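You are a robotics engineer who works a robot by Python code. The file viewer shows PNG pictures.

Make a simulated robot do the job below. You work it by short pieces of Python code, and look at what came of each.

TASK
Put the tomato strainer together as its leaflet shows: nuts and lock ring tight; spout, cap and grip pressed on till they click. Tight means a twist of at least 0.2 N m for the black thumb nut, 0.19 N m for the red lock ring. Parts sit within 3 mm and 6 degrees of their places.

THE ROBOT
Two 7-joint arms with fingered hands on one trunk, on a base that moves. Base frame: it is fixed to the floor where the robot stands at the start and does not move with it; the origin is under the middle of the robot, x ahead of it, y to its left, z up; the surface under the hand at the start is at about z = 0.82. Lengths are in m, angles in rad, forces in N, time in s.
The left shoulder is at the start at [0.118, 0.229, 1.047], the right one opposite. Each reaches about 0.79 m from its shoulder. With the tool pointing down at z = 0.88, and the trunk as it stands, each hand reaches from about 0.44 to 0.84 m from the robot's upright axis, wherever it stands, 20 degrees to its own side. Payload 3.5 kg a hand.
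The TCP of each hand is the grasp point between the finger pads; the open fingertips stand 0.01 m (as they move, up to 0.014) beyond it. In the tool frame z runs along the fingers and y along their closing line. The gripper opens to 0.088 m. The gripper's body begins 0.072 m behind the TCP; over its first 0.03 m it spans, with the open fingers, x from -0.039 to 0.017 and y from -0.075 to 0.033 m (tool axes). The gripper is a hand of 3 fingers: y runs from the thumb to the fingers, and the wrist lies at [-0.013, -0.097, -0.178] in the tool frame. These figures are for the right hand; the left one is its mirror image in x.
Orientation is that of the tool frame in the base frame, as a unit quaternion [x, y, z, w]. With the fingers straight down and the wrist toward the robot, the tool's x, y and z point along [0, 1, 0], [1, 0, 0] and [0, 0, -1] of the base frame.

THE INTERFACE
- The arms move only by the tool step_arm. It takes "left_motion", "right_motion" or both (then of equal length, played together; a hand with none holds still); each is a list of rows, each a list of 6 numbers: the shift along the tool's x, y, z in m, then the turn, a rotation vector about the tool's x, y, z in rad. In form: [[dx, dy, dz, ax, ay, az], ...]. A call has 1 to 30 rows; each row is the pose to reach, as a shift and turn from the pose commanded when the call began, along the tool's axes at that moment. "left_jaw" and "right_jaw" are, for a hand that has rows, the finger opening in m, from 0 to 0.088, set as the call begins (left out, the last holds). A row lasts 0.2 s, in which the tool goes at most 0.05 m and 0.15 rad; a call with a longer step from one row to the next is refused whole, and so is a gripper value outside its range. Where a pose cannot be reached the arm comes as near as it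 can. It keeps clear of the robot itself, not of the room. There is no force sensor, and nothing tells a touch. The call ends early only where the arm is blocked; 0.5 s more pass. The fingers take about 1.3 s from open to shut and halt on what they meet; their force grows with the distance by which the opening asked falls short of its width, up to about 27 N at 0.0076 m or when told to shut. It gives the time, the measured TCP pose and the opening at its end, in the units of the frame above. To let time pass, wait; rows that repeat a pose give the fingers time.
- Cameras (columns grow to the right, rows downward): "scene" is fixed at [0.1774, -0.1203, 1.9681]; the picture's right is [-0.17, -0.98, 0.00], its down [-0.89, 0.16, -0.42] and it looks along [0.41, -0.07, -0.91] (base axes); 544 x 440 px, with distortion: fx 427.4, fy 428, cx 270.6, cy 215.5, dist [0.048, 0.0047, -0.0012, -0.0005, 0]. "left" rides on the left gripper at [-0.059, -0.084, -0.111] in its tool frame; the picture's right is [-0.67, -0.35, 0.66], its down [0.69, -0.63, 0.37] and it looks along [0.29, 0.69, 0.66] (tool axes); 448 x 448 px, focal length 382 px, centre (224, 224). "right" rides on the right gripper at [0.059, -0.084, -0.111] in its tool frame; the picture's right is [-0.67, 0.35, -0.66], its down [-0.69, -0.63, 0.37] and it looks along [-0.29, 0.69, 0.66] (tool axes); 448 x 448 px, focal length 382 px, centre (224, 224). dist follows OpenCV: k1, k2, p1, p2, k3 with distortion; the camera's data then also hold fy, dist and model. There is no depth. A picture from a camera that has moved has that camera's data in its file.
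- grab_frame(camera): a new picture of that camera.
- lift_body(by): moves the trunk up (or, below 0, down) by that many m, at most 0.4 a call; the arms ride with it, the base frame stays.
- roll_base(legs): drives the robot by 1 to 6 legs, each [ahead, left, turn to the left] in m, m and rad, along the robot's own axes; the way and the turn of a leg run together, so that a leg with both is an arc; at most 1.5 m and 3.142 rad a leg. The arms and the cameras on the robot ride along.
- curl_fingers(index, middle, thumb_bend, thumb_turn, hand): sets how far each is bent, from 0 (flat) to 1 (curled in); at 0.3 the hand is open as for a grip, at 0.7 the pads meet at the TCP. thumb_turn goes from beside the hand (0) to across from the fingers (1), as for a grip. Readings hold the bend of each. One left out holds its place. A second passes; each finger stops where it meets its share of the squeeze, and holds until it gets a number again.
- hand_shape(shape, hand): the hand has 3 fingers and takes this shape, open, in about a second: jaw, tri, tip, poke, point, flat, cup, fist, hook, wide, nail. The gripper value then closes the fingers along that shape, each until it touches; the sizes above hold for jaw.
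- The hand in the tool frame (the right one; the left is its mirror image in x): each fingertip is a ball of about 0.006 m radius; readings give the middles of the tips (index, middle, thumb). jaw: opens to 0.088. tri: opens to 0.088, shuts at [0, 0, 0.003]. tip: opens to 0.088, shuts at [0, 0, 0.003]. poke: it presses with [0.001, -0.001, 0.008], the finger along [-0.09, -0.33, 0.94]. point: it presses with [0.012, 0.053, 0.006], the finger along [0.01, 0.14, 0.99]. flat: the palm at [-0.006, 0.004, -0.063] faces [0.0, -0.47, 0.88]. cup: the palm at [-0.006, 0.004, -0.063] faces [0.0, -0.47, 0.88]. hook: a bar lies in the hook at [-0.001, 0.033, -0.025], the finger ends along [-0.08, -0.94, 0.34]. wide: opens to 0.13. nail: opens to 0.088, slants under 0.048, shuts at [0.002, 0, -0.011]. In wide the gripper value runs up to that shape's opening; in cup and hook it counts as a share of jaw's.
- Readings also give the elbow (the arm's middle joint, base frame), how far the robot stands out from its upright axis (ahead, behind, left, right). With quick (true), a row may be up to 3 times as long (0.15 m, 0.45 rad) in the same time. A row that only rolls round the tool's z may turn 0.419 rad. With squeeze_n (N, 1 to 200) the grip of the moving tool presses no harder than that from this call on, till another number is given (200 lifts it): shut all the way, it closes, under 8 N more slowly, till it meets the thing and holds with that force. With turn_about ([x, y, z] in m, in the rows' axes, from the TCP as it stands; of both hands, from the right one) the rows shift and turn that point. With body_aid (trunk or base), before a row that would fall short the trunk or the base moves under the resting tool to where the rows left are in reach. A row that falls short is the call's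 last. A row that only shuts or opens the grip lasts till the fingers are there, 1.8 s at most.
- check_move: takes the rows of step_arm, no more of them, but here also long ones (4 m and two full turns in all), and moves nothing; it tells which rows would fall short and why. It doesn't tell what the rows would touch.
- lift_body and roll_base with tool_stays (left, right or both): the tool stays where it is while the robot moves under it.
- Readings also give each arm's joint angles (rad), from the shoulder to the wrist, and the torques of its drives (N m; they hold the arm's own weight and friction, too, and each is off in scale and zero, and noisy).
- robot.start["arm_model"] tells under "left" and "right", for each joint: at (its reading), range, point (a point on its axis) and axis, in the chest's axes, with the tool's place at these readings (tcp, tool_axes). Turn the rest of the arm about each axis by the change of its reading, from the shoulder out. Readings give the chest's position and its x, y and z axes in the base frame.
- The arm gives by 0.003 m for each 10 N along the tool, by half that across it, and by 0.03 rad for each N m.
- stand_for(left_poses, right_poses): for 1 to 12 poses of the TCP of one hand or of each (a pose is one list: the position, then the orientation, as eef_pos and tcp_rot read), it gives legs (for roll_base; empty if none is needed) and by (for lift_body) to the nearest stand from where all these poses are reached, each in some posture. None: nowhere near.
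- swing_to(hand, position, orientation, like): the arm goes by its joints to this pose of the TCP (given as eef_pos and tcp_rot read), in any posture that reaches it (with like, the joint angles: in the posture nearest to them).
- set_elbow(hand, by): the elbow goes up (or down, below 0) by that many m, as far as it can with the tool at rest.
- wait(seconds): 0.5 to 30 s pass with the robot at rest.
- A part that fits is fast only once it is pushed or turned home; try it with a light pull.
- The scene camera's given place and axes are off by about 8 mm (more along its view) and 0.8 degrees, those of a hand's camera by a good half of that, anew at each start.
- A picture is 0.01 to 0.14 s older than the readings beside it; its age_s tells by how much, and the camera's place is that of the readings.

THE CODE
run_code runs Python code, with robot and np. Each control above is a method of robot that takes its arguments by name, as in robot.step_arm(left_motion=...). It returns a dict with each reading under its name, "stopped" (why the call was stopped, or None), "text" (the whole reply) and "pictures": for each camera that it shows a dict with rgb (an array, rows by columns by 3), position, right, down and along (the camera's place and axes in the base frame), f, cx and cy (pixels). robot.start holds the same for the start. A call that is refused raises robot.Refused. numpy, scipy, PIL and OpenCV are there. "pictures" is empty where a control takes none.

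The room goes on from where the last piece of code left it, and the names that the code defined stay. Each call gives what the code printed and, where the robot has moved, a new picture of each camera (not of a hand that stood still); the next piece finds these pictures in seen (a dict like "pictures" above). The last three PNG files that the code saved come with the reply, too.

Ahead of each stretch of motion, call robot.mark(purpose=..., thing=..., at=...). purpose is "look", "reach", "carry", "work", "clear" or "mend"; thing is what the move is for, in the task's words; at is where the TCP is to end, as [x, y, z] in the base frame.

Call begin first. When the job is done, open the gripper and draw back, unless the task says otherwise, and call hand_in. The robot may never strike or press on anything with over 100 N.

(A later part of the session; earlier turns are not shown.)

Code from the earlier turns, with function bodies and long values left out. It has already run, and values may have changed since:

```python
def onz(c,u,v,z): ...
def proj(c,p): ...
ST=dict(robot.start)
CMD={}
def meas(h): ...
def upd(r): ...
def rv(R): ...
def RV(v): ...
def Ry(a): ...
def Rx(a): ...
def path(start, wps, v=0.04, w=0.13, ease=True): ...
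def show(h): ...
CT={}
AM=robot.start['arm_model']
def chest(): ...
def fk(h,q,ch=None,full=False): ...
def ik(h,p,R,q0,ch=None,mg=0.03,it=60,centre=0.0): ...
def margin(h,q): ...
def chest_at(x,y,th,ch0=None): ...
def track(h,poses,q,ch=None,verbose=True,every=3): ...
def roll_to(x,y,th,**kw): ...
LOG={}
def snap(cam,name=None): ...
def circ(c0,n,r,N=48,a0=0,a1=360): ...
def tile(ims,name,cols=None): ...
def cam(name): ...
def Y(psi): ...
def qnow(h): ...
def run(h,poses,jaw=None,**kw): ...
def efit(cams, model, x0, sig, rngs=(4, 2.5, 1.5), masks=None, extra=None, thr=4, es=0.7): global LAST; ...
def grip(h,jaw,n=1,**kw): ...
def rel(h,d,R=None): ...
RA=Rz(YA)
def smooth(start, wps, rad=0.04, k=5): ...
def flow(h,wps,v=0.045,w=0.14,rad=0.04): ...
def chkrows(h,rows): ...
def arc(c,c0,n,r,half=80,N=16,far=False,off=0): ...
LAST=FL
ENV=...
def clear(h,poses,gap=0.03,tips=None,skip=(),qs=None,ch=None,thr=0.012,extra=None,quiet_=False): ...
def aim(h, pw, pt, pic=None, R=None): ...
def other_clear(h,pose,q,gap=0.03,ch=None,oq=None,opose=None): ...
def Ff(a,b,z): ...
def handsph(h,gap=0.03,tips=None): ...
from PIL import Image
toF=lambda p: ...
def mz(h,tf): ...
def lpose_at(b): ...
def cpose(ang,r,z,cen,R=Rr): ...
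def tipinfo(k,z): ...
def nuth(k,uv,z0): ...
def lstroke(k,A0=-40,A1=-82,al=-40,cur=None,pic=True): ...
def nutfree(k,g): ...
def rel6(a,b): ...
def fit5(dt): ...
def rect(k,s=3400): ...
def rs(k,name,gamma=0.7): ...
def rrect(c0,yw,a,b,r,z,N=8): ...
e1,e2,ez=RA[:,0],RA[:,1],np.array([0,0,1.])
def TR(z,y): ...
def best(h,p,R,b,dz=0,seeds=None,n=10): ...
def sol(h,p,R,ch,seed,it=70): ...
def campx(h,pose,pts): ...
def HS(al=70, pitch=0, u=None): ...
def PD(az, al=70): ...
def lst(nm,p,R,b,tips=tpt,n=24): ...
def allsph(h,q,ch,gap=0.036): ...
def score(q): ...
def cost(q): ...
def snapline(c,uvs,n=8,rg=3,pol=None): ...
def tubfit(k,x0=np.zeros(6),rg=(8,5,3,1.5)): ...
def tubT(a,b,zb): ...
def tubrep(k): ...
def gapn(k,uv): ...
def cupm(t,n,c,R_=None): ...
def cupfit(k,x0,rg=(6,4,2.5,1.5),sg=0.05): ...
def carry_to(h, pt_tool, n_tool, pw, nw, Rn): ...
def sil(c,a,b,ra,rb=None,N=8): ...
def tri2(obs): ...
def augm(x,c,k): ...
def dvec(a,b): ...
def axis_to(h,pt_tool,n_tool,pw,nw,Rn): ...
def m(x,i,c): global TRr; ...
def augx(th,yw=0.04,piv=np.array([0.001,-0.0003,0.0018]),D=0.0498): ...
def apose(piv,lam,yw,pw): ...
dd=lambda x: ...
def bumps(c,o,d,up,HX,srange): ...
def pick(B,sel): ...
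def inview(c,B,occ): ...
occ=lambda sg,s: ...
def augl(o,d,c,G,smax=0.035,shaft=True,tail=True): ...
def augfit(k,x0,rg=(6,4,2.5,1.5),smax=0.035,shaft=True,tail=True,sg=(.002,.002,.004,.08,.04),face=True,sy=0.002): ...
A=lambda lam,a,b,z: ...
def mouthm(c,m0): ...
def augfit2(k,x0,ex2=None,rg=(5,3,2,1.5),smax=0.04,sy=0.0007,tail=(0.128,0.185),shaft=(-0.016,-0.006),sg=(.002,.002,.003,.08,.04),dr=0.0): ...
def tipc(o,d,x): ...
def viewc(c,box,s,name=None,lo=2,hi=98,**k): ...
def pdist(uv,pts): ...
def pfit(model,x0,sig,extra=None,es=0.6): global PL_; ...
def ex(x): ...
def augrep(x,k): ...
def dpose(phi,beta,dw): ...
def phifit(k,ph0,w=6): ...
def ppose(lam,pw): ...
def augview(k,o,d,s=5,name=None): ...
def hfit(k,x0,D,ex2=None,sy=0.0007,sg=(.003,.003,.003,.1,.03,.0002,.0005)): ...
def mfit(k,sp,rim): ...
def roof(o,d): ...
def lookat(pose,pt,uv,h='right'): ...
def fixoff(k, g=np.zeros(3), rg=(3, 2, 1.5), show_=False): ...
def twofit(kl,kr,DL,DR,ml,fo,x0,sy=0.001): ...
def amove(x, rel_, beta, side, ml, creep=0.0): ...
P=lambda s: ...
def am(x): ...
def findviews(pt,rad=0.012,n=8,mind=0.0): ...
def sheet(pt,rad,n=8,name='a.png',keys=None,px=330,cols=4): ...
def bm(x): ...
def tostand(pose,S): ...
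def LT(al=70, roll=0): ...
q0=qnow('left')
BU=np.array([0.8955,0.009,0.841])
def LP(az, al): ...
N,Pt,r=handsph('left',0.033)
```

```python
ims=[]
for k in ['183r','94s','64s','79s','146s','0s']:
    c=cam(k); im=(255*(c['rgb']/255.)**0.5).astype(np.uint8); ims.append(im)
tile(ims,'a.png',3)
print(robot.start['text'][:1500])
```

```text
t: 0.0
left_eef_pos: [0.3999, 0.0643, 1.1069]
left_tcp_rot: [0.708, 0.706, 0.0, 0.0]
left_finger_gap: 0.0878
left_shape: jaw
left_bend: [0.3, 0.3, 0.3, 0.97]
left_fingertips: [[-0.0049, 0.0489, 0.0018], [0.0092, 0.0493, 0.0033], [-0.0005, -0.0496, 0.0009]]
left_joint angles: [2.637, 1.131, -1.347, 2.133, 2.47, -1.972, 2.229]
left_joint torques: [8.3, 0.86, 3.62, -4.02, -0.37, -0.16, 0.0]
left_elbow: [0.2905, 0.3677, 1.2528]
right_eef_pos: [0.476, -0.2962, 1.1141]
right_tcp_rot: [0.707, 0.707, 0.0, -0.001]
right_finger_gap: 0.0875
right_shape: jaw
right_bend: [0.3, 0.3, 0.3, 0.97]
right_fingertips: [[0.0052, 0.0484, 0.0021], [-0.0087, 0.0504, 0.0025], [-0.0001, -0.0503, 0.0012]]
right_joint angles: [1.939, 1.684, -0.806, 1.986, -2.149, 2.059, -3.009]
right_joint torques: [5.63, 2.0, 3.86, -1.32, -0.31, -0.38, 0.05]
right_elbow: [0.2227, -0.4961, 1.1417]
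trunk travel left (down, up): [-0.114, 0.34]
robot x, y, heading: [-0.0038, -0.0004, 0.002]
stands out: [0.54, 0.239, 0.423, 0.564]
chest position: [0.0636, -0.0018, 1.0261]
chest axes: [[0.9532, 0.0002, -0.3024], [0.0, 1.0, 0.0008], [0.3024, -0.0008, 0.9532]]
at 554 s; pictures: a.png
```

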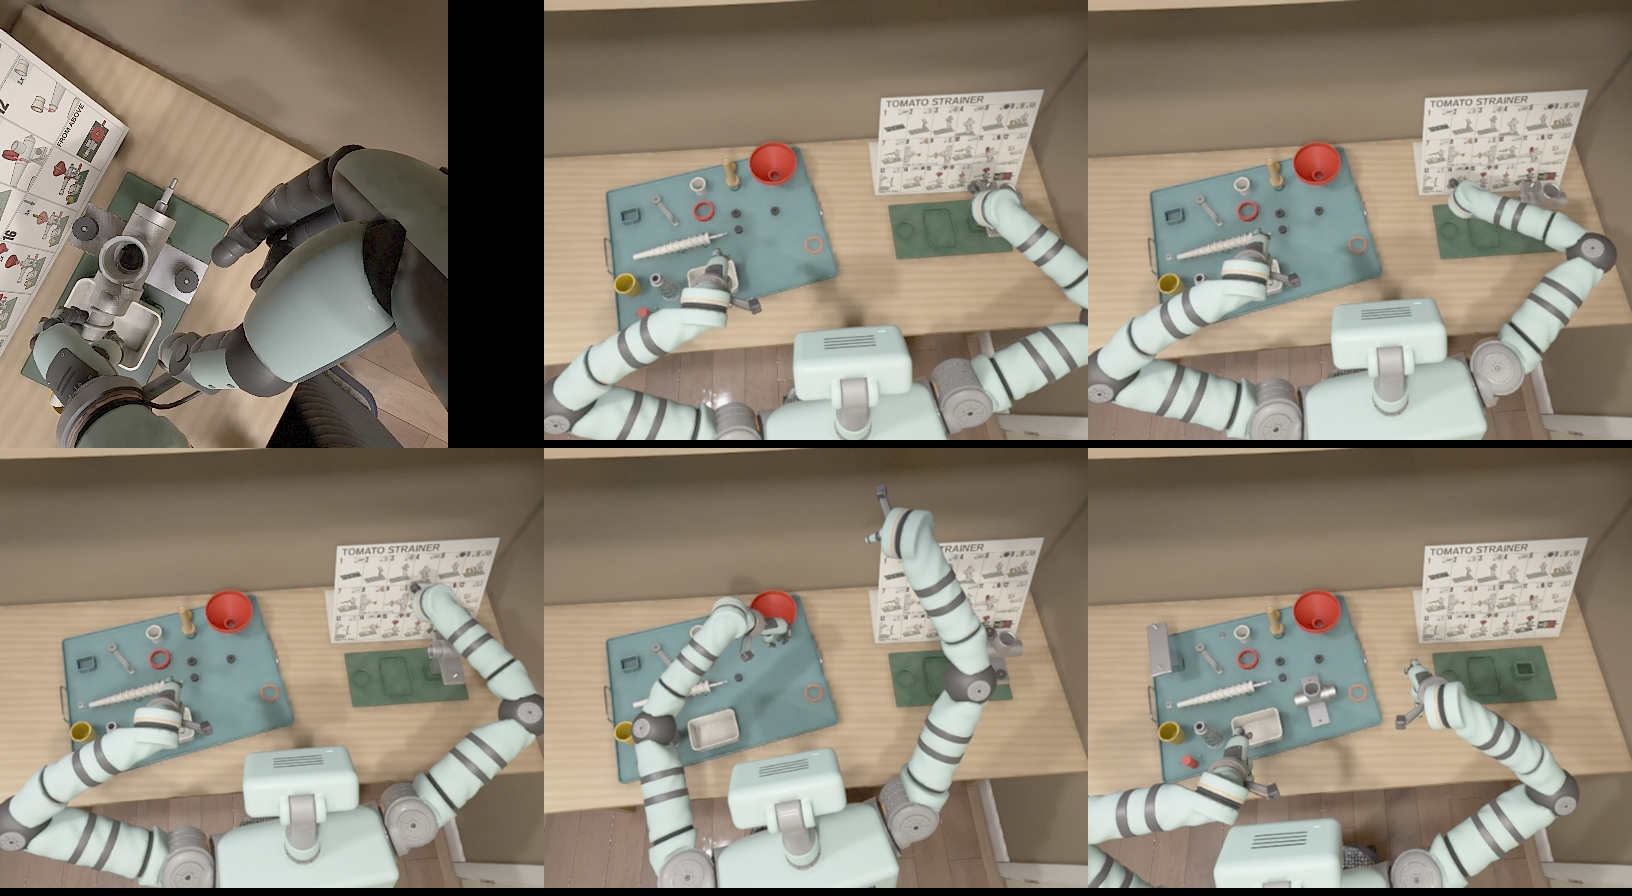

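```python
def tipT(h,gap):
    s=1 if h=='right' else -1; y=gap/2+0.006
    return np.array([[0,y,0.003],[-0.008*s,-0.003,-0.04],[0,-y,0.002]])
for i,pp in enumerate([(0.67,0.11),(0.665,0.18)]):
    for j,s_ in enumerate((-1,1)): ENV['post%d%d'%(i,j)]=('c',np.array([pp[0]+s_*0.019,pp[1],0.82]),np.array([pp[0]+s_*0.019,pp[1],0.85]),0.005,0.005)
ENV['gasket']=('c',np.array([0.6,-0.1935,0.82]),np.array([0.6,-0.1935,0.83]),0.0255,0.0255)
for al in (68,70,72,75):
    print(al,[ (o[0],o[3]) for o in clear('left',[(np.array([0.62,-0.08,0.8415])-LP(-60,al)[:,2]*0.003,LP(-60,al))],tips=tipT('left',0.04),quiet_=True)[:2]])
for ps in (-110,-100,-90,-80,-70):
    R=Y(ps); p=BU+[0,0,0.003]
    print(ps,[(o[0],o[1],o[3]) for o in clear('left',[(p,R),(p+[0,0,0.03],R),(p+[0,0,0.06],R)],tips=tipT('left',0.045),skip=('bushing','tray','table'),quiet_=True)[:3]])
    for S in [(0.1,-0.1,-0.5),(0.1,-0.05,-0.5),(0.11,0,-0.5),(0.1,-0.1,-0.8),(0.1,-0.05,-0.8),(0.11,0,-0.8),(0.1,-0.05,-1.0)]:
        ch=chest_at(*S); q,er=sol('left',p,R,ch,q0); print('    ',S,'%.3f'%er,q.round(2))
```

```text
68 [(np.float64(9.8), 'indextip'), (np.float64(10.3), 'wrist')]
70 [(np.float64(5.2), 'wrist'), (np.float64(8.2), 'flange')]
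72 [(np.float64(0.2), 'wrist'), (np.float64(3.9), 'flange')]
75 [(np.float64(-7.5), 'wrist'), (np.float64(-2.7), 'flange')]
-110 [(np.float64(1.3), 'rimfar', 'thumbtip'), (np.float64(9.5), 'backwall', 'wrist'), (np.float64(28.0), 'hoprim', 'index')]
     (0.1, -0.1, -0.5) 0.047 [ 1.58  0.96  0.63  0.06  1.11 -2.2  -1.17]
     (0.1, -0.05, -0.5) 0.043 [ 1.46  0.75  0.76  0.46  1.26 -2.49 -0.85]
     (0.11, 0, -0.5) 0.034 [ 1.49  0.66  0.73  0.49  1.26 -2.45 -0.8 ]
     (0.1, -0.1, -0.8) 0.020 [ 1.3   1.3   0.86  0.08  1.26 -2.41 -1.11]
     (0.1, -0.05, -0.8) 0.006 [ 1.32  1.21  0.48  0.19  1.69 -2.45 -0.95]
     (0.11, 0, -0.8) 0.000 [ 1.17  1.29 -0.33  0.49  2.52 -2.2  -0.85]
     (0.1, -0.05, -1.0) 0.048 [ 2.68  2.2  -2.54  0.97  2.83 -1.74 -1.18]
-100 [(np.float64(5.2), 'rimfar', 'thumbtip'), (np.float64(25.9), 'backwall', 'wrist'), (np.float64(28.5), 'hoprim', 'index')]
     (0.1, -0.1, -0.5) 0.030 [ 1.58  0.96  0.63  0.06  1.11 -2.12 -1.08]
     (0.1, -0.05, -0.5) 0.026 [ 1.46  0.76  0.71  0.46  1.27 -2.37 -0.77]
     (0.11, 0, -0.5) 0.010 [ 1.54  0.75  0.39  0.32  1.43 -2.17 -0.81]
     (0.1, -0.1, -0.8) 0.001 [ 1.2   1.3   0.4   0.19  1.84 -2.36 -0.93]
     (0.1, -0.05, -0.8) 0.000 [ 1.02  1.36 -0.21  0.51  2.49 -2.12 -0.83]
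     (0.11, 0, -0.8) 0.000 [ 0.96  1.36 -0.25  0.74  2.49 -1.97 -0.74]
     (0.1, -0.05, -1.0) 0.036 [ 2.63  2.19 -2.54  0.97  2.83 -1.62 -1.11]
-90 [(np.float64(9.8), 'rimfar', 'thumbtip'), (np.float64(30.5), 'hoprim', 'index'), (np.float64(30.6), 'hopper', 'index')]
     (0.1, -0.1, -0.5) 0.004 [ 1.53  0.95  0.13  0.18  1.65 -2.06 -0.9 ]
     (0.1, -0.05, -0.5) 0.001 [ 1.56  0.89  0.02  0.19  1.7  -1.99 -0.86]
     (0.11, 0, -0.5) 0.000 [ 1.46  0.95 -0.56  0.52  2.23 -1.82 -0.69]
     (0.1, -0.1, -0.8) 0.000 [ 0.75  1.41  0.04  0.62  2.44 -2.03 -0.75]
     (0.1, -0.05, -0.8) 0.000 [ 0.78  1.41 -0.09  0.75  2.45 -1.89 -0.7 ]
     (0.11, 0, -0.8) 0.000 [ 0.8   1.43 -0.21  0.91  2.45 -1.73 -0.64]
     (0.1, -0.05, -1.0) 0.023 [ 2.58  2.18 -2.54  0.98  2.83 -1.5  -1.03]
-80 [(np.float64(10.3), 'rimfar', 'indextip'), (np.float64(33.7), 'hoprim', 'index'), (np.float64(33.8), 'hopper', 'index')]
     (0.1, -0.1, -0.5) 0.000 [ 1.32  1.15 -0.54  0.6   2.3  -1.77 -0.67]
     (0.1, -0.05, -0.5) 0.000 [ 1.35  1.09 -0.57  0.66  2.24 -1.7  -0.6 ]
     (0.11, 0, -0.5) 0.000 [ 1.36  1.05 -0.61  0.78  2.19 -1.62 -0.5 ]
     (0.1, -0.1, -0.8) 0.037 [ 2.43  1.99 -2.54  1.19  2.83 -1.15 -1.  ]
     (0.1, -0.05, -0.8) 0.000 [ 0.59  1.46 -0.    0.92  2.39 -1.68 -0.58]
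     (0.11, 0, -0.8) 0.000 [ 0.93  1.67 -0.79  1.07  2.71 -1.29 -0.73]
     (0.1, -0.05, -1.0) 0.010 [ 2.52  2.17 -2.54  0.99  2.83 -1.37 -0.96]
-70 [(np.float64(5.6), 'rimfar', 'indextip'), (np.float64(33.3), 'pushcollar', 'thumbtip'), (np.float64(33.5), 'pusher', 'flange')]
     (0.1, -0.1, -0.5) 0.000 [ 1.22  1.24 -0.59  0.83  2.27 -1.55 -0.51]
     (0.1, -0.05, -0.5) 0.000 [ 1.27  1.18 -0.62  0.87  2.19 -1.5  -0.42]
     (0.11, 0, -0.5) 0.000 [ 1.31  1.14 -0.67  0.96  2.12 -1.44 -0.32]
     (0.1, -0.1, -0.8) 0.022 [ 2.39  1.97 -2.54  1.19  2.83 -1.05 -0.91]
     (0.1, -0.05, -0.8) 0.000 [ 0.84  1.79 -0.87  1.09  2.82 -1.15 -0.77]
     (0.11, 0, -0.8) 0.000 [ 0.97  1.76 -0.94  1.21  2.66 -1.06 -0.63]
     (0.1, -0.05, -1.0) 0.000 [ 2.64  2.25 -2.5   1.03  2.6  -1.33 -0.74]
at 554 s; pictures: none, as the robot has not moved
```

```python
T_=(0.05,-0.27,-1.0); P_=(0.10,-0.10,-0.5)
chT=chest_at(*T_); chP=chest_at(*P_)
pl=(Ff(0,-75,33),LT(70)); ql,er=sol('left',*pl,chT,q0); print(ql.round(2),er,fk('left',ql,chT,True)[2].round(3))
def campose(h,cp,target,uv,roll):
    t,Rc=CT[h]; a=np.array([(uv[0]-224)/382,(uv[1]-224)/382,1]); a/=np.linalg.norm(a); a=Rc@a
    b=(target-cp)/np.linalg.norm(target-cp); up=np.array([0,0,1.]); 
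    def fr(z,y): y=y-z*(y@z); y/=np.linalg.norm(y); return np.c_[np.cross(y,z),y,z]
    R=RV(b*np.radians(roll))@fr(b,-up)@fr(a,Rc[:,1]).T; return cp-R@t,R
qr0=qnow('right'); print(qr0.round(2))
res=[]
for cpF in [(-250,-65,45),(-220,-65,40)]:
  for uv in [(130,150),(224,110),(110,240)]:
    for roll in range(-180,180,20):
        po=campose('right',Ff(*cpF),Ff(0,-70,33),uv,roll); q,er=sol('right',*po,chT,qr0)
        if er>1e-3: continue
        c=clear('right',[po],tips=tipT('right',0.036),qs=[q],ch=chT,quiet_=True)[0]
        oc=other_clear('right',po,q,0.036,chT,ql,pl)
        if c[0]>15 and oc[0]>0.03: print(cpF,uv,roll,'mg %.2f'%margin('right',q).min(),q.round(2),c[0],c[1],c[3],oc,toF(po[0]).round(0))
```

```text
[ 2.21  0.55 -1.72  0.8   2.27 -2.34  2.19] 0.00012901917911423686 [[ 0.245 -0.262  1.018]
 [ 0.307 -0.251  1.042]
 [ 0.358 -0.318  1.075]
 [ 0.457 -0.493  1.143]
 [ 0.475 -0.586  1.159]
 [ 0.458 -0.78   1.163]
 [ 0.493 -0.769  1.121]]
[ 2.66  1.19 -1.64  0.99 -2.12  2.5  -2.03]
(-250, -65, 45) (130, 150) 20 mg 0.35 [ 1.22  0.64 -0.79  1.72 -2.51  0.47 -1.78] 20.1 rightwall fore (np.float64(0.078), 'indextip', 'thumbtip') [-114.  -77.  -23.]
(-250, -65, 45) (130, 150) 40 mg 0.33 [ 1.08  0.49 -0.65  1.75 -2.53  0.55 -1.66] 43.0 plate indextip (np.float64(0.079), 'indextip', 'thumbtip') [-113.  -56.  -22.]
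(-250, -65, 45) (130, 150) 60 mg 0.27 [ 0.94  0.27 -0.5   1.79 -2.6   0.68 -1.58] 24.2 plate indextip (np.float64(0.08), 'indextip', 'thumbtip') [-113.  -36.  -15.]
(-250, -65, 45) (224, 110) -80 mg 0.30 [ 2.18  0.86 -1.71  1.72 -2.57  0.55 -2.5 ] 16.5 rightwall upper (np.float64(0.042), 'middle', 'thumb') [-117. -135.   20.]
(-250, -65, 45) (224, 110) 100 mg 0.35 [ 0.83 -0.05 -0.4   1.79 -2.46  0.5  -1.2 ] 21.5 nutN middle (np.float64(0.07), 'thumbtip', 'fore') [-112.   -1.   57.]
(-250, -65, 45) (224, 110) 120 mg 0.12 [ 0.77 -0.26 -0.33  1.83 -2.74  0.58 -0.86] 28.2 nutN middle (np.float64(0.048), 'thumbtip', 'fore') [-111.  -11.   79.]
(-250, -65, 45) (110, 240) 0 mg 0.28 [ 1.15  0.51 -0.6   1.69 -2.58  0.42 -2.23] 35.8 rightwall fore (np.float64(0.053), 'indextip', 'thumb') [-106. -105.   16.]
(-250, -65, 45) (110, 240) 20 mg 0.22 [ 1.01  0.32 -0.44  1.71 -2.64  0.54 -2.14] 58.3 plate thumbtip (np.float64(0.062), 'indextip', 'thumb') [-106.  -95.    5.]
(-250, -65, 45) (110, 240) 40 mg 0.11 [ 0.9   0.14 -0.33  1.74 -2.75  0.65 -1.98] 46.5 plate thumbtip (np.float64(0.067), 'indextip', 'thumbtip') [-106.  -82.   -2.]
(-220, -65, 40) (130, 150) 20 mg 0.38 [ 1.27  0.55 -0.81  1.59 -2.48  0.42 -1.83] 27.0 rightwall upper (np.float64(0.055), 'indextip', 'thumbtip') [-83. -77. -26.]
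(-220, -65, 40) (130, 150) 40 mg 0.36 [ 1.14  0.41 -0.67  1.62 -2.5   0.48 -1.69] 17.8 plate thumbtip (np.float64(0.056), 'indextip', 'thumbtip') [-82. -56. -25.]
(-220, -65, 40) (224, 110) 20 mg 0.37 [ 1.34  0.55 -0.89  1.49 -1.52  0.37 -2.63] 16.9 plate indextip (np.float64(0.051), 'index', 'thumbtip') [-86. -38. -27.]
(-220, -65, 40) (110, 240) 0 mg 0.32 [ 1.2   0.44 -0.61  1.55 -2.54  0.36 -2.28] 44.3 rightwall fore (np.float64(0.035), 'indextip', 'thumbtip') [ -75. -105.   14.]
(-220, -65, 40) (110, 240) 20 mg 0.26 [ 1.07  0.26 -0.46  1.57 -2.6   0.46 -2.17] 46.1 plate thumbtip (np.float64(0.042), 'indextip', 'thumbtip') [-75. -96.   2.]
(-220, -65, 40) (110, 240) 40 mg 0.15 [ 0.96  0.08 -0.34  1.6  -2.72  0.56 -2.01] 30.8 plate thumbtip (np.float64(0.045), 'indextip', 'thumbtip') [-75. -83.  -5.]
(-220, -65, 40) (110, 240) 60 mg 0.03 [ 0.86 -0.16 -0.19  1.64 -2.83  0.71 -1.93] 16.4 plate thumbtip (np.float64(0.046), 'indextip', 'thumbtip') [-75. -68.  -7.]
at 554 s; pictures: none, as the robot has not moved
```

```python
def fromstand(pose,S): return tostand(pose,S)
h='left'
preB=(np.array([0.87,0.02,1.04]),Y(-70))
pre_now=tostand(preB,P_); print(pre_now[0])
p0,R0=CMD[h]
W=[(p0,R0)]*2+flow(h,[(p0+e2*0.004+[0,0,0.07],R0),(np.array([0.66,-0.33,1.10]),Y(-25)),pre_now],v=0.048,rad=0.06)
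qs,es=track(h,W,qnow(h),every=4)
clear(h,W,0.05,qs=qs,skip=('auger',))
print(len(W)); print(chkrows(h,W))
VR=campose('right',Ff(-250,-65,45),Ff(0,-70,33),(110,240),15)
# right hand at stand P
x0,y0,t0_=ST['robot x, y, heading']
def ride(pose,S):
    x0,y0,t0=ST['robot x, y, heading']; D=RV([0,0,S[2]-t0]); return D@(pose[0]-np.array([x0,y0,0]))+np.array([S[0],S[1],0]),D@pose[1]
r0=ride(CMD['right'],P_); print(r0[0],VR[0],np.degrees(np.linalg.norm(rv(r0[1].T@VR[1]))))
mid=(VR[0]+np.array([-0.02,0.04,0.12]),r0[1]@RV(0.7*rv(r0[1].T@VR[1])))
WR=path(r0,smooth(r0,[mid,VR],0.05),0.04,0.13)
qs,es=track('right',WR,qnow('right'),chP,every=3)
clear('right',WR,tips=tipT('right',0.036),qs=qs,ch=chP,thr=0.04)
q=qs[-1]
for s in np.linspace(0,1,6):
    S=np.array(P_)*(1-s)+np.array(T_)*s; ch=chest_at(*S); q,e=ik('right',*VR,q,ch,mg=0.02,centre=0.05); print(S.round(2),q.round(2),'%.4f'%e,fk('right',q,ch,True)[2][3].round(2))
```

```text
[ 0.7666 -0.007   1.04  ]
0 [ 0.5815 -0.589   0.991 ] [ 2.2   0.19 -1.26  0.94  1.8  -1.96  2.02] err 0.0000 elbow [ 0.45 -0.28  1.12]
4 [ 0.6007 -0.5237  1.0704] [ 2.26  0.44 -1.19  1.13  1.94 -2.05  1.93] err 0.0000 elbow [ 0.47 -0.22  1.16]
8 [ 0.6566 -0.342   1.0949] [ 2.08  1.03 -1.04  1.55  2.03 -1.93  1.47] err 0.0000 elbow [ 0.5  -0.04  1.15]
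12 [ 0.7155 -0.1617  1.0687] [ 1.72  1.4  -0.78  1.44  2.2  -1.75  0.6 ] err 0.0000 elbow [0.46 0.08 1.1 ]
16 [ 0.7666 -0.007   1.04  ] [ 1.65  1.33 -0.57  0.75  2.39 -2.08 -0.11] err 0.0000 elbow [0.47 0.07 1.09]
clear: [(11.2, 'barrel', 0, 'indextip')]
17
left 17 rows: every row is in reach
True
[ 0.4725 -0.6074  1.2437] [ 0.4566 -0.7543  0.9644] 95.02113845438423
0 [ 0.4704 -0.6139  1.2341] [ 2.64  1.25 -1.62  1.08 -2.06  2.38 -1.95] err 0.0000 elbow [ 0.16 -0.59  1.24]
3 [ 0.4585 -0.6491  1.1816] [ 2.35  1.59 -1.34  1.6  -1.99  1.85 -1.7 ] err 0.0000 elbow [ 0.08 -0.64  1.18]
6 [ 0.4467 -0.6843  1.129 ] [ 2.01  1.89 -1.24  1.91 -1.86  1.15 -1.58] err 0.0000 elbow [ 0.   -0.64  1.13]
9 [ 0.4414 -0.7185  1.067 ] [ 1.74  2.04 -1.4   2.01 -1.92  0.28 -1.37] err 0.0000 elbow [-0.04 -0.62  1.13]
12 [ 0.4543 -0.7497  0.9783] [ 2.03  1.83 -2.21  1.78 -1.42 -0.69 -1.7 ] err 0.0000 elbow [ 0.02 -0.65  1.11]
13 [ 0.4566 -0.7543  0.9644] [ 1.83  1.78 -2.07  1.72 -1.41 -0.82 -1.67] err 0.0000 elbow [ 0.03 -0.66  1.1 ]
clear: all > 40 mm ((np.float64(58.8), 'rightwall', 13, 'wrist'))
[ 0.1 -0.1 -0.5] [ 1.74  1.79 -1.95  1.72 -1.43 -0.8  -1.67] 0.0000 [ 0.03 -0.66  1.1 ]
[ 0.09 -0.13 -0.6 ] [ 1.71  1.63 -1.83  1.79 -1.26 -0.72 -1.92] 0.0000 [ 0.01 -0.69  1.09]
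[ 0.08 -0.17 -0.7 ] [ 1.72  1.45 -1.75  1.82 -1.07 -0.67 -2.16] 0.0000 [-0.01 -0.73  1.08]
[ 0.07 -0.2  -0.8 ] [ 1.77  1.25 -1.74  1.81 -0.88 -0.68 -2.35] 0.0000 [-0.01 -0.76  1.07]
[ 0.06 -0.24 -0.9 ] [ 1.85  1.04 -1.76  1.78 -0.73 -0.73 -2.45] 0.0000 [-0.01 -0.78  1.07]
[ 0.05 -0.27 -1.  ] [ 1.93  0.82 -1.8   1.73 -0.61 -0.78 -2.48] 0.0000 [-0.01 -0.79  1.08]
at 554 s; pictures: scene
```

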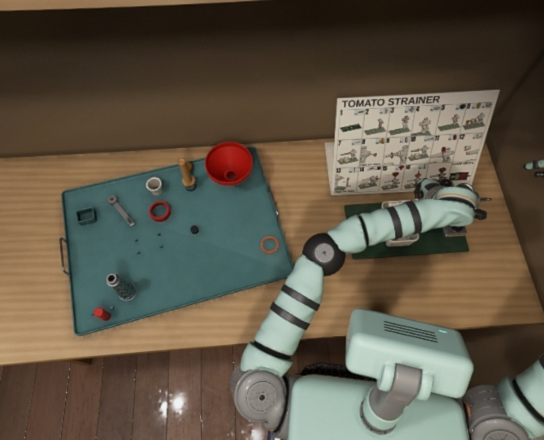

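```python
robot.mark(purpose='clear',thing='auger',at=[float(a) for a in W[3][0]])
r=run('left',W,jaw=0.05); show('left')
snap('left','184l'); snap('right','184r'); snap('scene','184s')
cr=cam('184r')
viewc(cr,(20,150,220,448),3.3,'b.png',grid=20)
a=viewc(cam('183r'),(130,165,190,245),8,None,grid=10); b=viewc(cr,(130,165,190,245),8,None,grid=10)
Image.fromarray(np.hstack([a,b])).save('a.png'); print(fixoff('184r'))
```

```text
left t 559.5 pos [ 0.7685 -0.009   1.0399] err [ 1.9041 -1.9746 -0.1   ] rot err [-0.0937  0.3309 -0.0551] gap 0.0492 
   q [1.651, 1.319, -0.517, 0.773, 2.374, -2.124, -0.061] tau [11.59, 5.88, 3.42, 1.41, 0.25, 0.29, -0.02]
[-0.0016  0.0001 -0.0001]
at 560 s; pictures: scene, left, b.png, a.png
```

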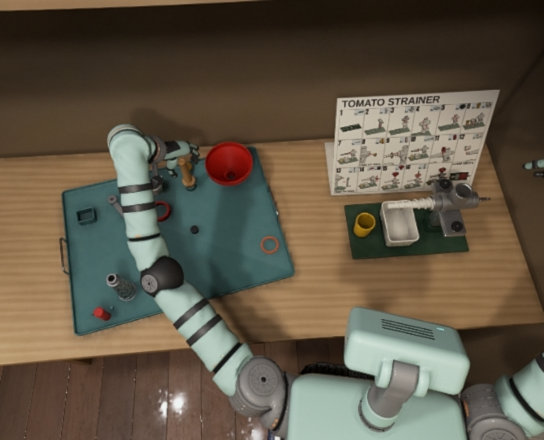

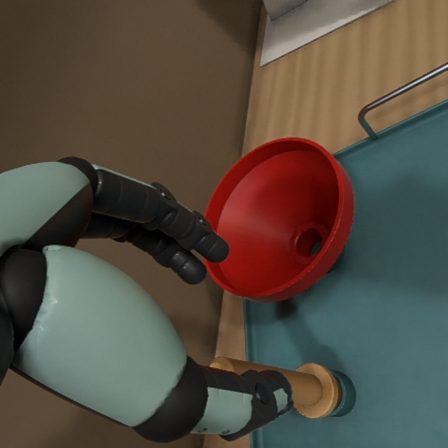

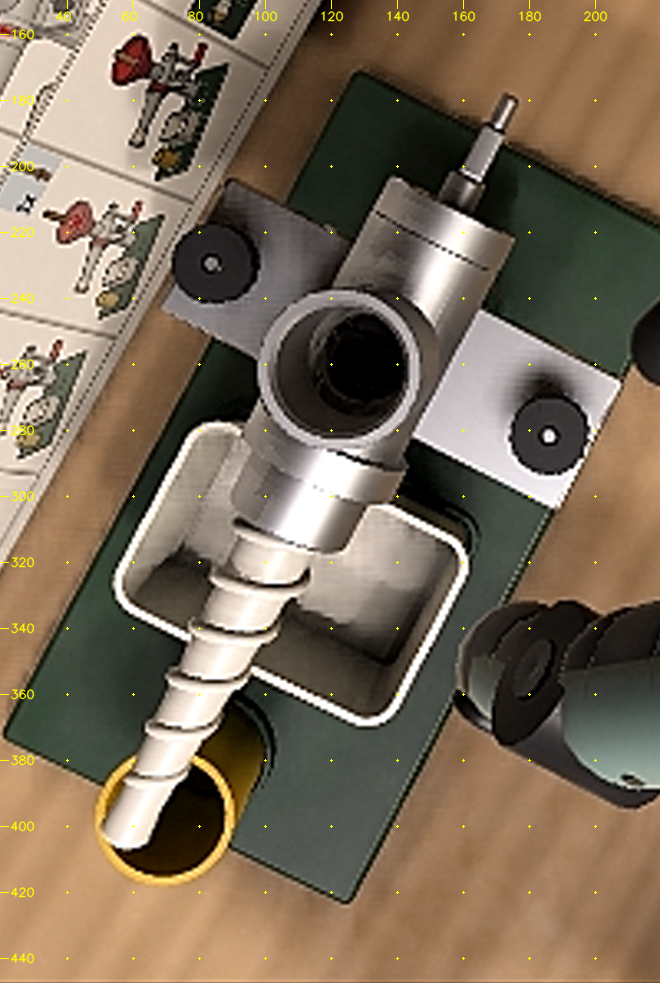

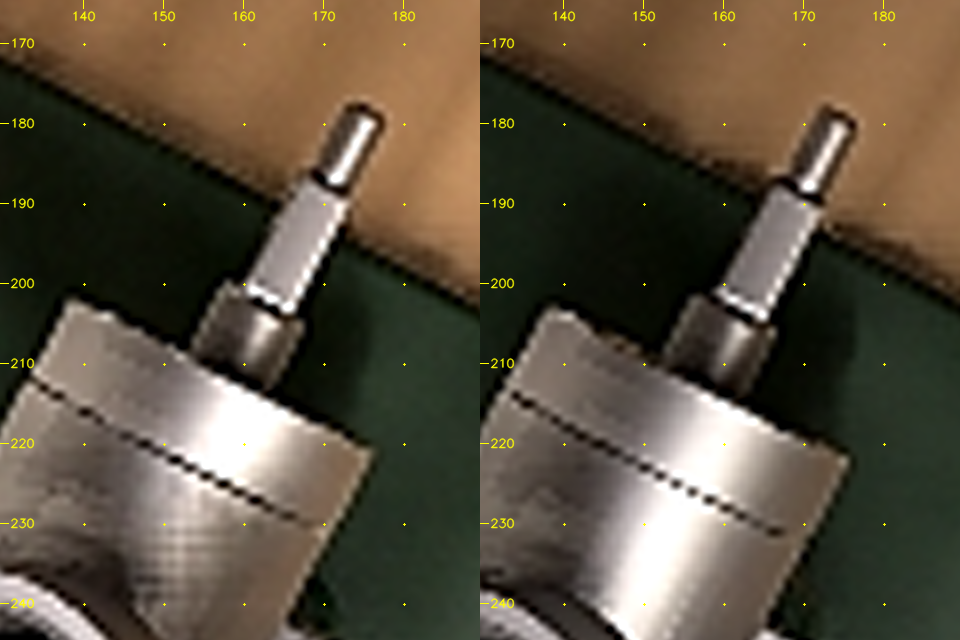

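```python
robot.mark(purpose='reach',thing='brass bushing',at=[0.87,0.02,1.04])
upd(robot.hand_shape(shape='tip',hand='left'))
roll_to(*P_); show('left'); show('right'); print(ST['right_elbow'],ST['left_fingertips'])
snap('left','185l')
print(campx('left',meas('left'),[BU]))
```

```text
base [0.0997, -0.1071, -0.491] stands [0.664, 0.265, 0.612, 0.442] t 562.4
left t 562.4 pos [0.8698 0.0217 1.039 ] err [0. 0. 0.] rot err [0. 0. 0.] gap 0.0841 
   q [1.651, 1.321, -0.515, 0.771, 2.375, -2.126, -0.061] tau [11.75, 6.41, 3.49, 2.08, 0.3, 0.31, 0.04]
right t 562.4 pos [ 0.4756 -0.6052  1.2445] err [0. 0. 0.] rot err [0. 0. 0.] gap 0.0371 
   q [2.691, 1.182, -1.663, 0.969, -2.124, 2.525, -2.058] tau [8.23, -1.61, 2.88, -0.67, -0.12, -0.19, 0.01]
[0.1735, -0.572, 1.2462] [[-0.0004, 0.0462, 0.0031], [0.0081, -0.0033, -0.0387], [0.0003, -0.0513, 0.0006]]
[[367. 360. 294.]]
at 562 s; pictures: scene, right, left
```

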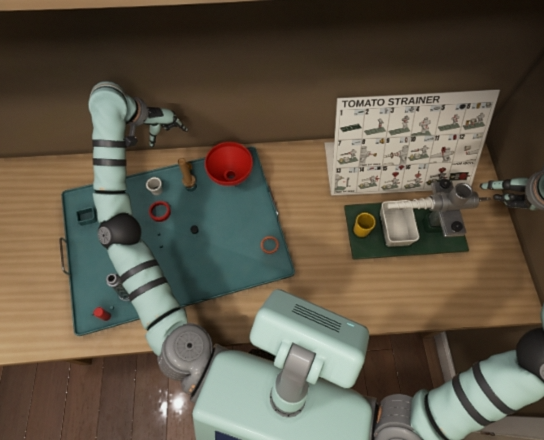

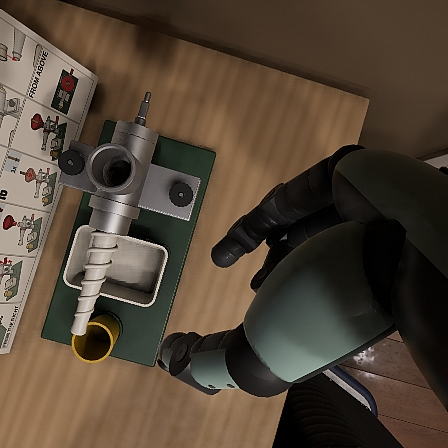

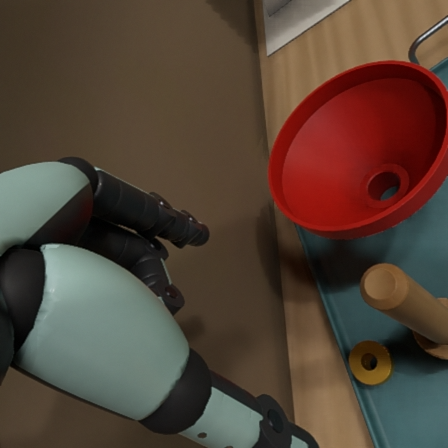

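```python
c=cam('185l')
BH,BR,BT,Bb,Bs=0.0195,0.0165,0.008,0.0065,0.011
def bmod(x,i,c):
    T=np.array([x[0],x[1],x[2]]); return [arc(c,T,ez,BR,110,30,far=True),circ(T,ez,Bb,24),arc(c,T-ez*BT,ez,BR,70,20)]
g=onz(c,370,361.5,0.845); print(g)
xb=efit([c],bmod,g,[.003,.003,.0005],rngs=(3,2,1.5))
viewc(c,(335,328,405,398),10,'a.png',lines=LAST[0][1],pts=LAST[0][2])
BU=np.r_[xb[:2],0.841]
h='left'; R=Y(-78)
W=flow(h,[(np.r_[BU[:2]+[-0.004,0.003],0.98],R),(np.r_[BU[:2],0.885],R)],v=0.04)
qs,es=track(h,W,qnow(h),every=2)
clear(h,W+[(np.r_[BU[:2],0.844],R)],tips=tipT(h,0.048),qs=np.vstack([qs,qs[-1]]),thr=0.035); chkrows(h,W+path(W[-1],[(np.r_[BU[:2],0.844],R)]))
print(campx(h,W[-1],[BU]))
```

```text
[0.892  0.0113 0.845 ]
fit [0.8935 0.0104 0.8445] 
 sd [0.0002 0.0001 0.0005] n 68 rms 0.76
0 [0.8766 0.0188 1.0187] [ 1.63  1.27 -0.47  0.7   2.34 -2.13 -0.16] err 0.0000 elbow [0.6  0.14 1.07]
2 [0.891  0.0122 0.942 ] [ 1.48  1.17 -0.35  0.63  2.23 -2.06 -0.38] err 0.0000 elbow [0.61 0.13 1.03]
4 [0.8935 0.0104 0.885 ] [ 1.33  1.13 -0.25  0.69  2.14 -1.95 -0.46] err 0.0000 elbow [0.61 0.14 1.  ]
clear: [(6.1, 'bushing', 5, 'indextip'), (9.3, 'tray', 5, 'indextip'), (10.9, 'rimfar', 5, 'indextip'), (12.8, 'table', 5, 'indextip'), (33.6, 'hoprim', 4, 'index'), (33.8, 'hopper', 4, 'index'), (34.4, 'pusher', 4, 'palm')]
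left 7 rows: every row is in reach
[[292. 332. 171.]]
at 562 s; pictures: scene, a.png
```

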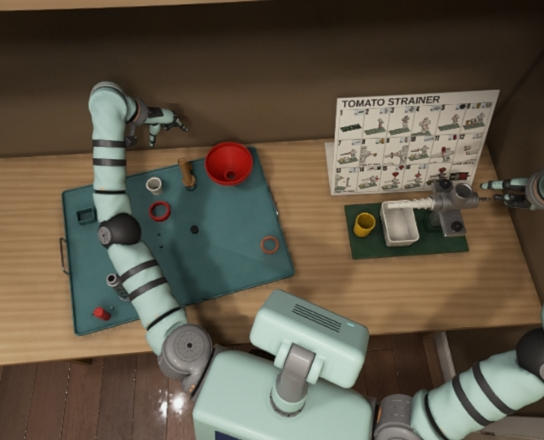

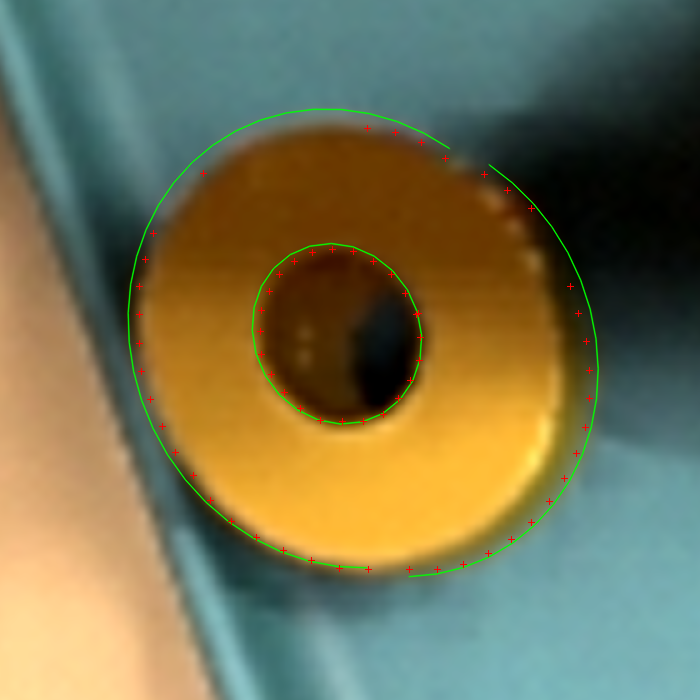

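```python
robot.mark(purpose='reach',thing='brass bushing',at=[float(BU[0]),float(BU[1]),0.844])
r=run(h,W,jaw=0.046); show(h)
snap('left','186l'); c=cam('186l')
BR=0.016
g=np.r_[BU[:2],0.845]
def bmod2(x,i,c):
    T=np.array([x[0],x[1],x[2]]); return [arc(c,T,ez,x[3]-0.0003,100,30,far=True),circ(T,ez,x[4],24),arc(c,T-ez*BT,ez,x[3],70,20)]
xb=efit([c],bmod2,np.r_[g,BR,Bb],[.003,.003,.001,.0004,.0003],rngs=(6,4,2,1.5))
viewc(c,(220,250,360,390),6,'a.png',lines=LAST[0][1],pts=LAST[0][2],grid=20)
print(ST['left_fingertips'])
```

```text
left t 564.5 pos [0.8946 0.0109 0.8851] err [1.1038 0.4878 0.1   ] rot err [-0.1139 -0.012  -0.0659] gap 0.0453 
   q [1.335, 1.187, -0.408, 0.723, 2.255, -1.873, -0.485] tau [13.01, 9.46, 3.47, 1.87, 0.29, 0.26, -0.02]
fit [0.8942 0.0114 0.8449 0.016  0.0063] 
 sd [0.0005 0.0004 0.0009 0.0001 0.0001] n 78 rms 0.43
[[0.0002, 0.029, 0.0026], [0.0081, -0.0031, -0.0398], [0.0006, -0.0287, 0.0014]]
at 565 s; pictures: scene, left, a.png
```

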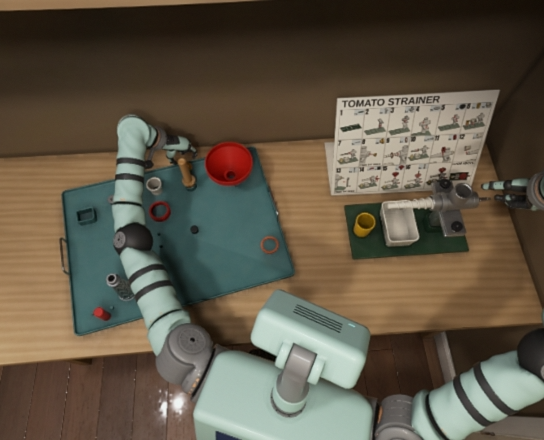

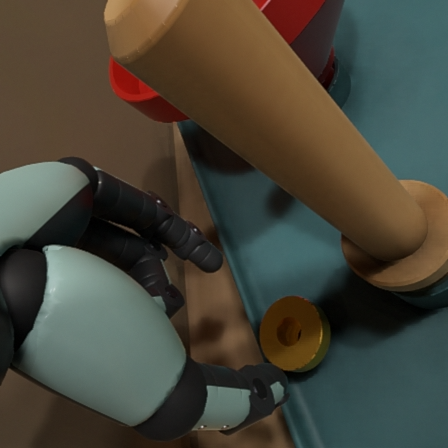

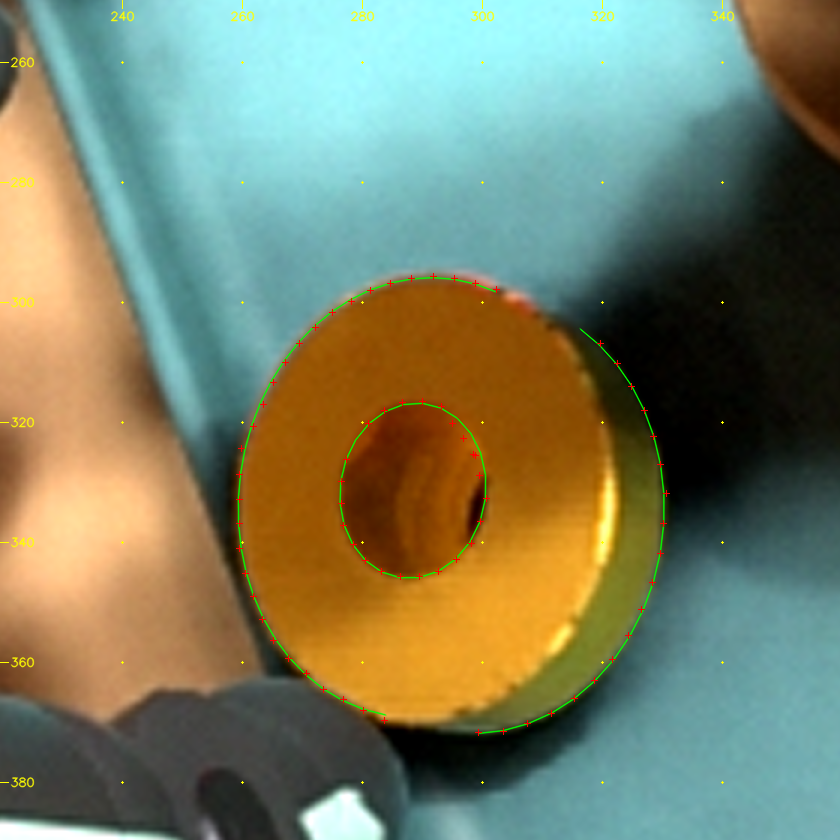

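```python
pt=np.array([0.0004,0,0.0025])
g=aim(h,np.r_[xb[:2],0.8408],pt)
robot.mark(purpose='reach',thing='brass bushing',at=[float(a) for a in g[0]])
run(h,path(CMD[h],[g],0.02)); show(h)
grip(h,0.0,1,squeeze_n=10)
snap('left','187l')
robot.mark(purpose='carry',thing='brass bushing',at=[float(a) for a in g[0]+[0,0,0.03]])
run(h,[rel(h,np.array([0,0,z])) for z in (0.005,0.015,0.03)]); show(h)
snap('left','188l'); print(ST['left_fingertips'])
tile([viewc(cam(k),(170,220,310,360),5,None,grid=20) for k in ('187l','188l')],'a.png')
```

```text
left t 565.7 pos [0.8933 0.01   0.8439] err [ 0.5602 -0.8794  0.6999] rot err [-0.1139 -0.012  -0.0659] gap 0.0453 
   q [1.239, 1.162, -0.384, 0.75, 2.22, -1.782, -0.553] tau [12.14, 10.0, 3.64, 2.27, 0.3, 0.27, 0.02]
left t 567.4 pos [0.8933 0.0105 0.8438] err [ 0.5602 -0.3794  0.5999] rot err [-0.1139 -0.012  -0.0659] gap 0.0272 
   q [1.239, 1.162, -0.384, 0.747, 2.22, -1.784, -0.555] tau [12.48, 10.1, 3.75, 2.02, 0.36, 0.23, 0.02]
tips [[-0.0018, 0.0179, 0.0025], [0.0072, -0.0029, -0.045], [0.0004, -0.0202, 0.0017]] bend [0.58, 0.97, 0.57, 1.0]
left t 568.5 pos [0.8938 0.0104 0.8753] err [ 1.0602 -0.4794  2.0999] rot err [-0.     -0.     -0.0659] gap 0.0255 
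   q [1.304, 1.182, -0.391, 0.738, 2.241, -1.854, -0.496] tau [12.85, 10.09, 3.79, 2.23, 0.43, 0.29, 0.0]
[[-0.0001, 0.0178, 0.0047], [0.0069, -0.0017, -0.0491], [0.0, -0.0211, 0.0026]]
at 569 s; pictures: scene, left, a.png
```

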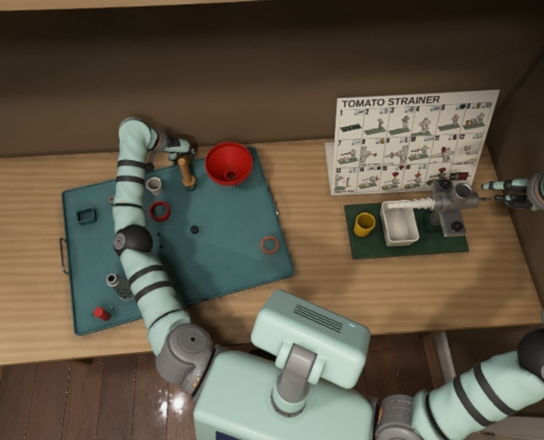

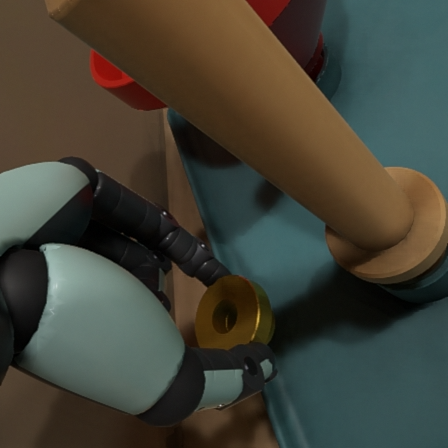

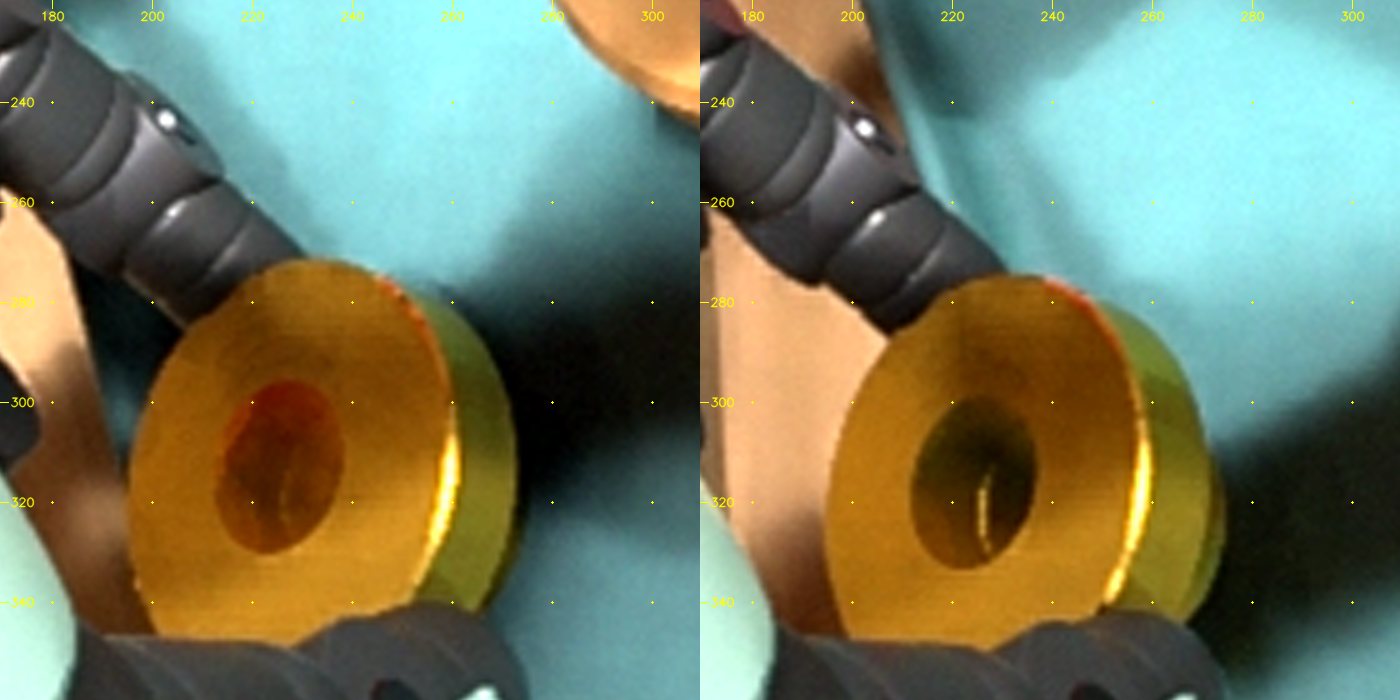

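```python
ENV.pop('bushing')
def bfit(k,x0=None,rngs=(5,3,2,1.5),show_=True,mask=None):
    # bushing in tool: flange-top centre (3), tilt about y, tilt about x
    c=cam(k); p,R=LOG[k]['tool']
    def ax(x): return Ry(np.degrees(x[3]))@Rx(np.degrees(x[4]))@ez
    def m(x,i,c):
        T=p+R@x[:3]; n=R@ax(x); return [circ(T,n,BR-0.0004,48),circ(T,n,Bb-0.0002,24),arc(c,T+n*BT,n,BR,70,20)]
    x=efit([c],m,x0,[.002,.002,.002,.15,.08],rngs=rngs,masks=mask)
    u=proj(c,np.array([p+R@x[:3]]*2))[0]
    if show_: viewc(c,(u[0]-60,u[1]-65,u[0]+80,u[1]+75),6,'a.png',lines=LAST[0][1],pts=LAST[0][2],grid=20)
    print('axis in tool',ax(x).round(3),'angles',np.degrees(x[3:]).round(1)); return x,ax(x)
xh,uh=bfit('188l',[0,-0.001,-0.002,0,0])
chP=chest(); ql=qnow('left')
for spot in [(0.60,-0.33),(0.66,-0.33),(0.54,-0.33),(0.70,-0.33)]:
    for az in (-75,-60,-45,-30,-15):
        P0=np.r_[spot,0.822+0.0155]
        W=path(CMD[h],[(np.array([0.88,0.0,1.02]),Y(-70)),(P0+[0,0,0.12],LP(az,0)),(P0,LP(az,0))]+[(P0-LP(az,a)[:,2]*0.003,LP(az,a)) for a in (20,40,60,71)])
        qs,es=track(h,W,ql,verbose=False)
        c_=clear(h,W[-12:],tips=tipT(h,0.04),qs=qs[-12:],quiet_=True)
        c_=[o for o in c_ if not(o[1]=='table' and 'tip' in o[3])]
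        print(spot,az,'err %.3f'%es.max(),'mg %.2f'%min(margin(h,q).min() for q in qs),qs[-1].round(2),[(float(o[0]),o[1],o[3]) for o in c_[:2]],fk(h,qs[-1],chP,True)[2][3].round(2))
```

```text
fit [ 0.0019 -0.0008 -0.0009 -0.0194  0.0104] 
 sd [0.0003 0.0004 0.0005 0.0094 0.0094] n 77 rms 0.42
axis in tool [-0.019 -0.01   1.   ] angles [-1.1  0.6]
(0.6, -0.33) -75 err 0.154 mg 0.02 [ 0.66  0.43 -0.69  2.25  0.04 -1.54  2.68] [(-75.0, 'table', 'fore'), (-56.2, 'tray', 'fore')] [0.47 0.07 0.75]
(0.6, -0.33) -60 err 0.202 mg 0.02 [ 2.84  0.32 -2.55  1.77  2.06 -0.62  2.98] [(-2.7, 'rimnear', 'flange'), (-0.4, 'rimright', 'flange')] [ 0.43 -0.13  1.26]
(0.6, -0.33) -45 err 0.212 mg 0.02 [ 2.95  0.12 -2.55  1.7   2.44 -0.81  2.98] [(5.6, 'table', 'flange'), (15.1, 'rimright', 'palm')] [ 0.37 -0.16  1.26]
(0.6, -0.33) -30 err 0.236 mg 0.02 [ 2.95 -0.02 -2.55  1.53  2.84 -1.1   2.98] [(5.6, 'table', 'flange'), (23.5, 'rimright', 'middle')] [ 0.35 -0.19  1.24]
(0.6, -0.33) -15 err 0.259 mg 0.02 [ 2.95 -0.04 -2.55  1.47  2.84 -1.26  2.98] [(5.6, 'table', 'flange'), (35.7, 'rimright', 'middle')] [ 0.34 -0.19  1.23]
(0.66, -0.33) -75 err 0.000 mg 0.02 [ 0.63  0.34 -0.45  2.11  0.09 -1.31  2.39] [(-74.7, 'table', 'fore'), (-54.1, 'tray', 'fore')] [0.45 0.05 0.74]
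(0.66, -0.33) -60 err 0.187 mg 0.02 [ 2.64  0.54 -2.55  1.66  1.73 -0.56  2.98] [(-4.6, 'rimright', 'flange'), (-2.1, 'rimnear', 'wrist')] [ 0.51 -0.09  1.23]
(0.66, -0.33) -45 err 0.201 mg 0.02 [ 2.64  0.37 -2.55  1.5   2.1  -0.81  2.98] [(5.6, 'table', 'flange'), (10.7, 'rimnear', 'wrist')] [ 0.49 -0.13  1.22]
(0.66, -0.33) -30 err 0.219 mg 0.02 [ 2.59  0.28 -2.55  1.33  2.33 -1.04  2.98] [(5.6, 'table', 'flange'), (28.9, 'rimright', 'middle')] [ 0.48 -0.15  1.2 ]
(0.66, -0.33) -15 err 0.242 mg 0.02 [ 2.44  0.18 -2.55  1.    2.48 -1.33  2.98] [(5.6, 'table', 'flange'), (30.8, 'base', 'wrist')] [ 0.49 -0.18  1.15]
(0.54, -0.33) -75 err 0.202 mg 0.02 [ 2.95  0.28 -2.55  1.91  1.93 -0.4   2.98] [(0.5, 'rimright', 'palm'), (0.6, 'rimnear', 'palm')] [ 0.4  -0.13  1.28]
(0.54, -0.33) -60 err 0.206 mg 0.02 [ 2.95  0.06 -2.55  1.76  2.33 -0.59  2.98] [(4.5, 'rimnear', 'palm'), (5.3, 'rimright', 'palm')] [ 0.36 -0.17  1.25]
(0.54, -0.33) -45 err 0.214 mg 0.02 [ 2.95 -0.03 -2.55  1.67  2.57 -0.78  2.98] [(5.6, 'table', 'flange'), (9.9, 'rimnear', 'middle')] [ 0.35 -0.19  1.24]
(0.54, -0.33) -30 err 0.231 mg 0.02 [ 2.95 -0.11 -2.55  1.53  2.84 -1.05  2.98] [(5.6, 'table', 'flange'), (20.2, 'rimnear', 'middle')] [ 0.33 -0.2   1.22]
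(0.54, -0.33) -15 err 0.254 mg 0.02 [ 2.95 -0.07 -2.55  1.58  2.84 -1.04  2.98] [(5.6, 'table', 'flange'), (35.7, 'rimnear', 'middle')] [ 0.34 -0.2   1.23]
(0.7, -0.33) -75 err 0.000 mg 0.04 [ 0.73  0.48 -0.48  2.01  0.15 -1.24  2.49] [(-70.4, 'table', 'upper'), (-53.1, 'rimnear', 'upper')] [0.49 0.07 0.77]
(0.7, -0.33) -60 err 0.174 mg 0.02 [ 2.55  0.59 -2.55  1.58  1.62 -0.53  2.98] [(-3.4, 'rimright', 'flange'), (-0.0, 'handleR', 'palm')] [ 0.53 -0.08  1.21]
(0.7, -0.33) -45 err 0.189 mg 0.02 [ 2.53  0.42 -2.55  1.4   2.   -0.79  2.98] [(5.3, 'rimnear', 'wrist'), (5.6, 'table', 'flange')] [ 0.51 -0.12  1.2 ]
(0.7, -0.33) -30 err 0.206 mg 0.02 [ 2.45  0.29 -2.55  1.14  2.26 -1.07  2.98] [(5.6, 'table', 'flange'), (23.1, 'handleR', 'middle')] [ 0.51 -0.16  1.17]
(0.7, -0.33) -15 err 0.195 mg 0.02 [ 1.93 -0.11 -2.55  0.05  2.27 -1.67  2.98] [(5.6, 'table', 'flange'), (17.5, 'base', 'wrist')] [ 0.48 -0.21  0.98]
at 569 s; pictures: a.png
```

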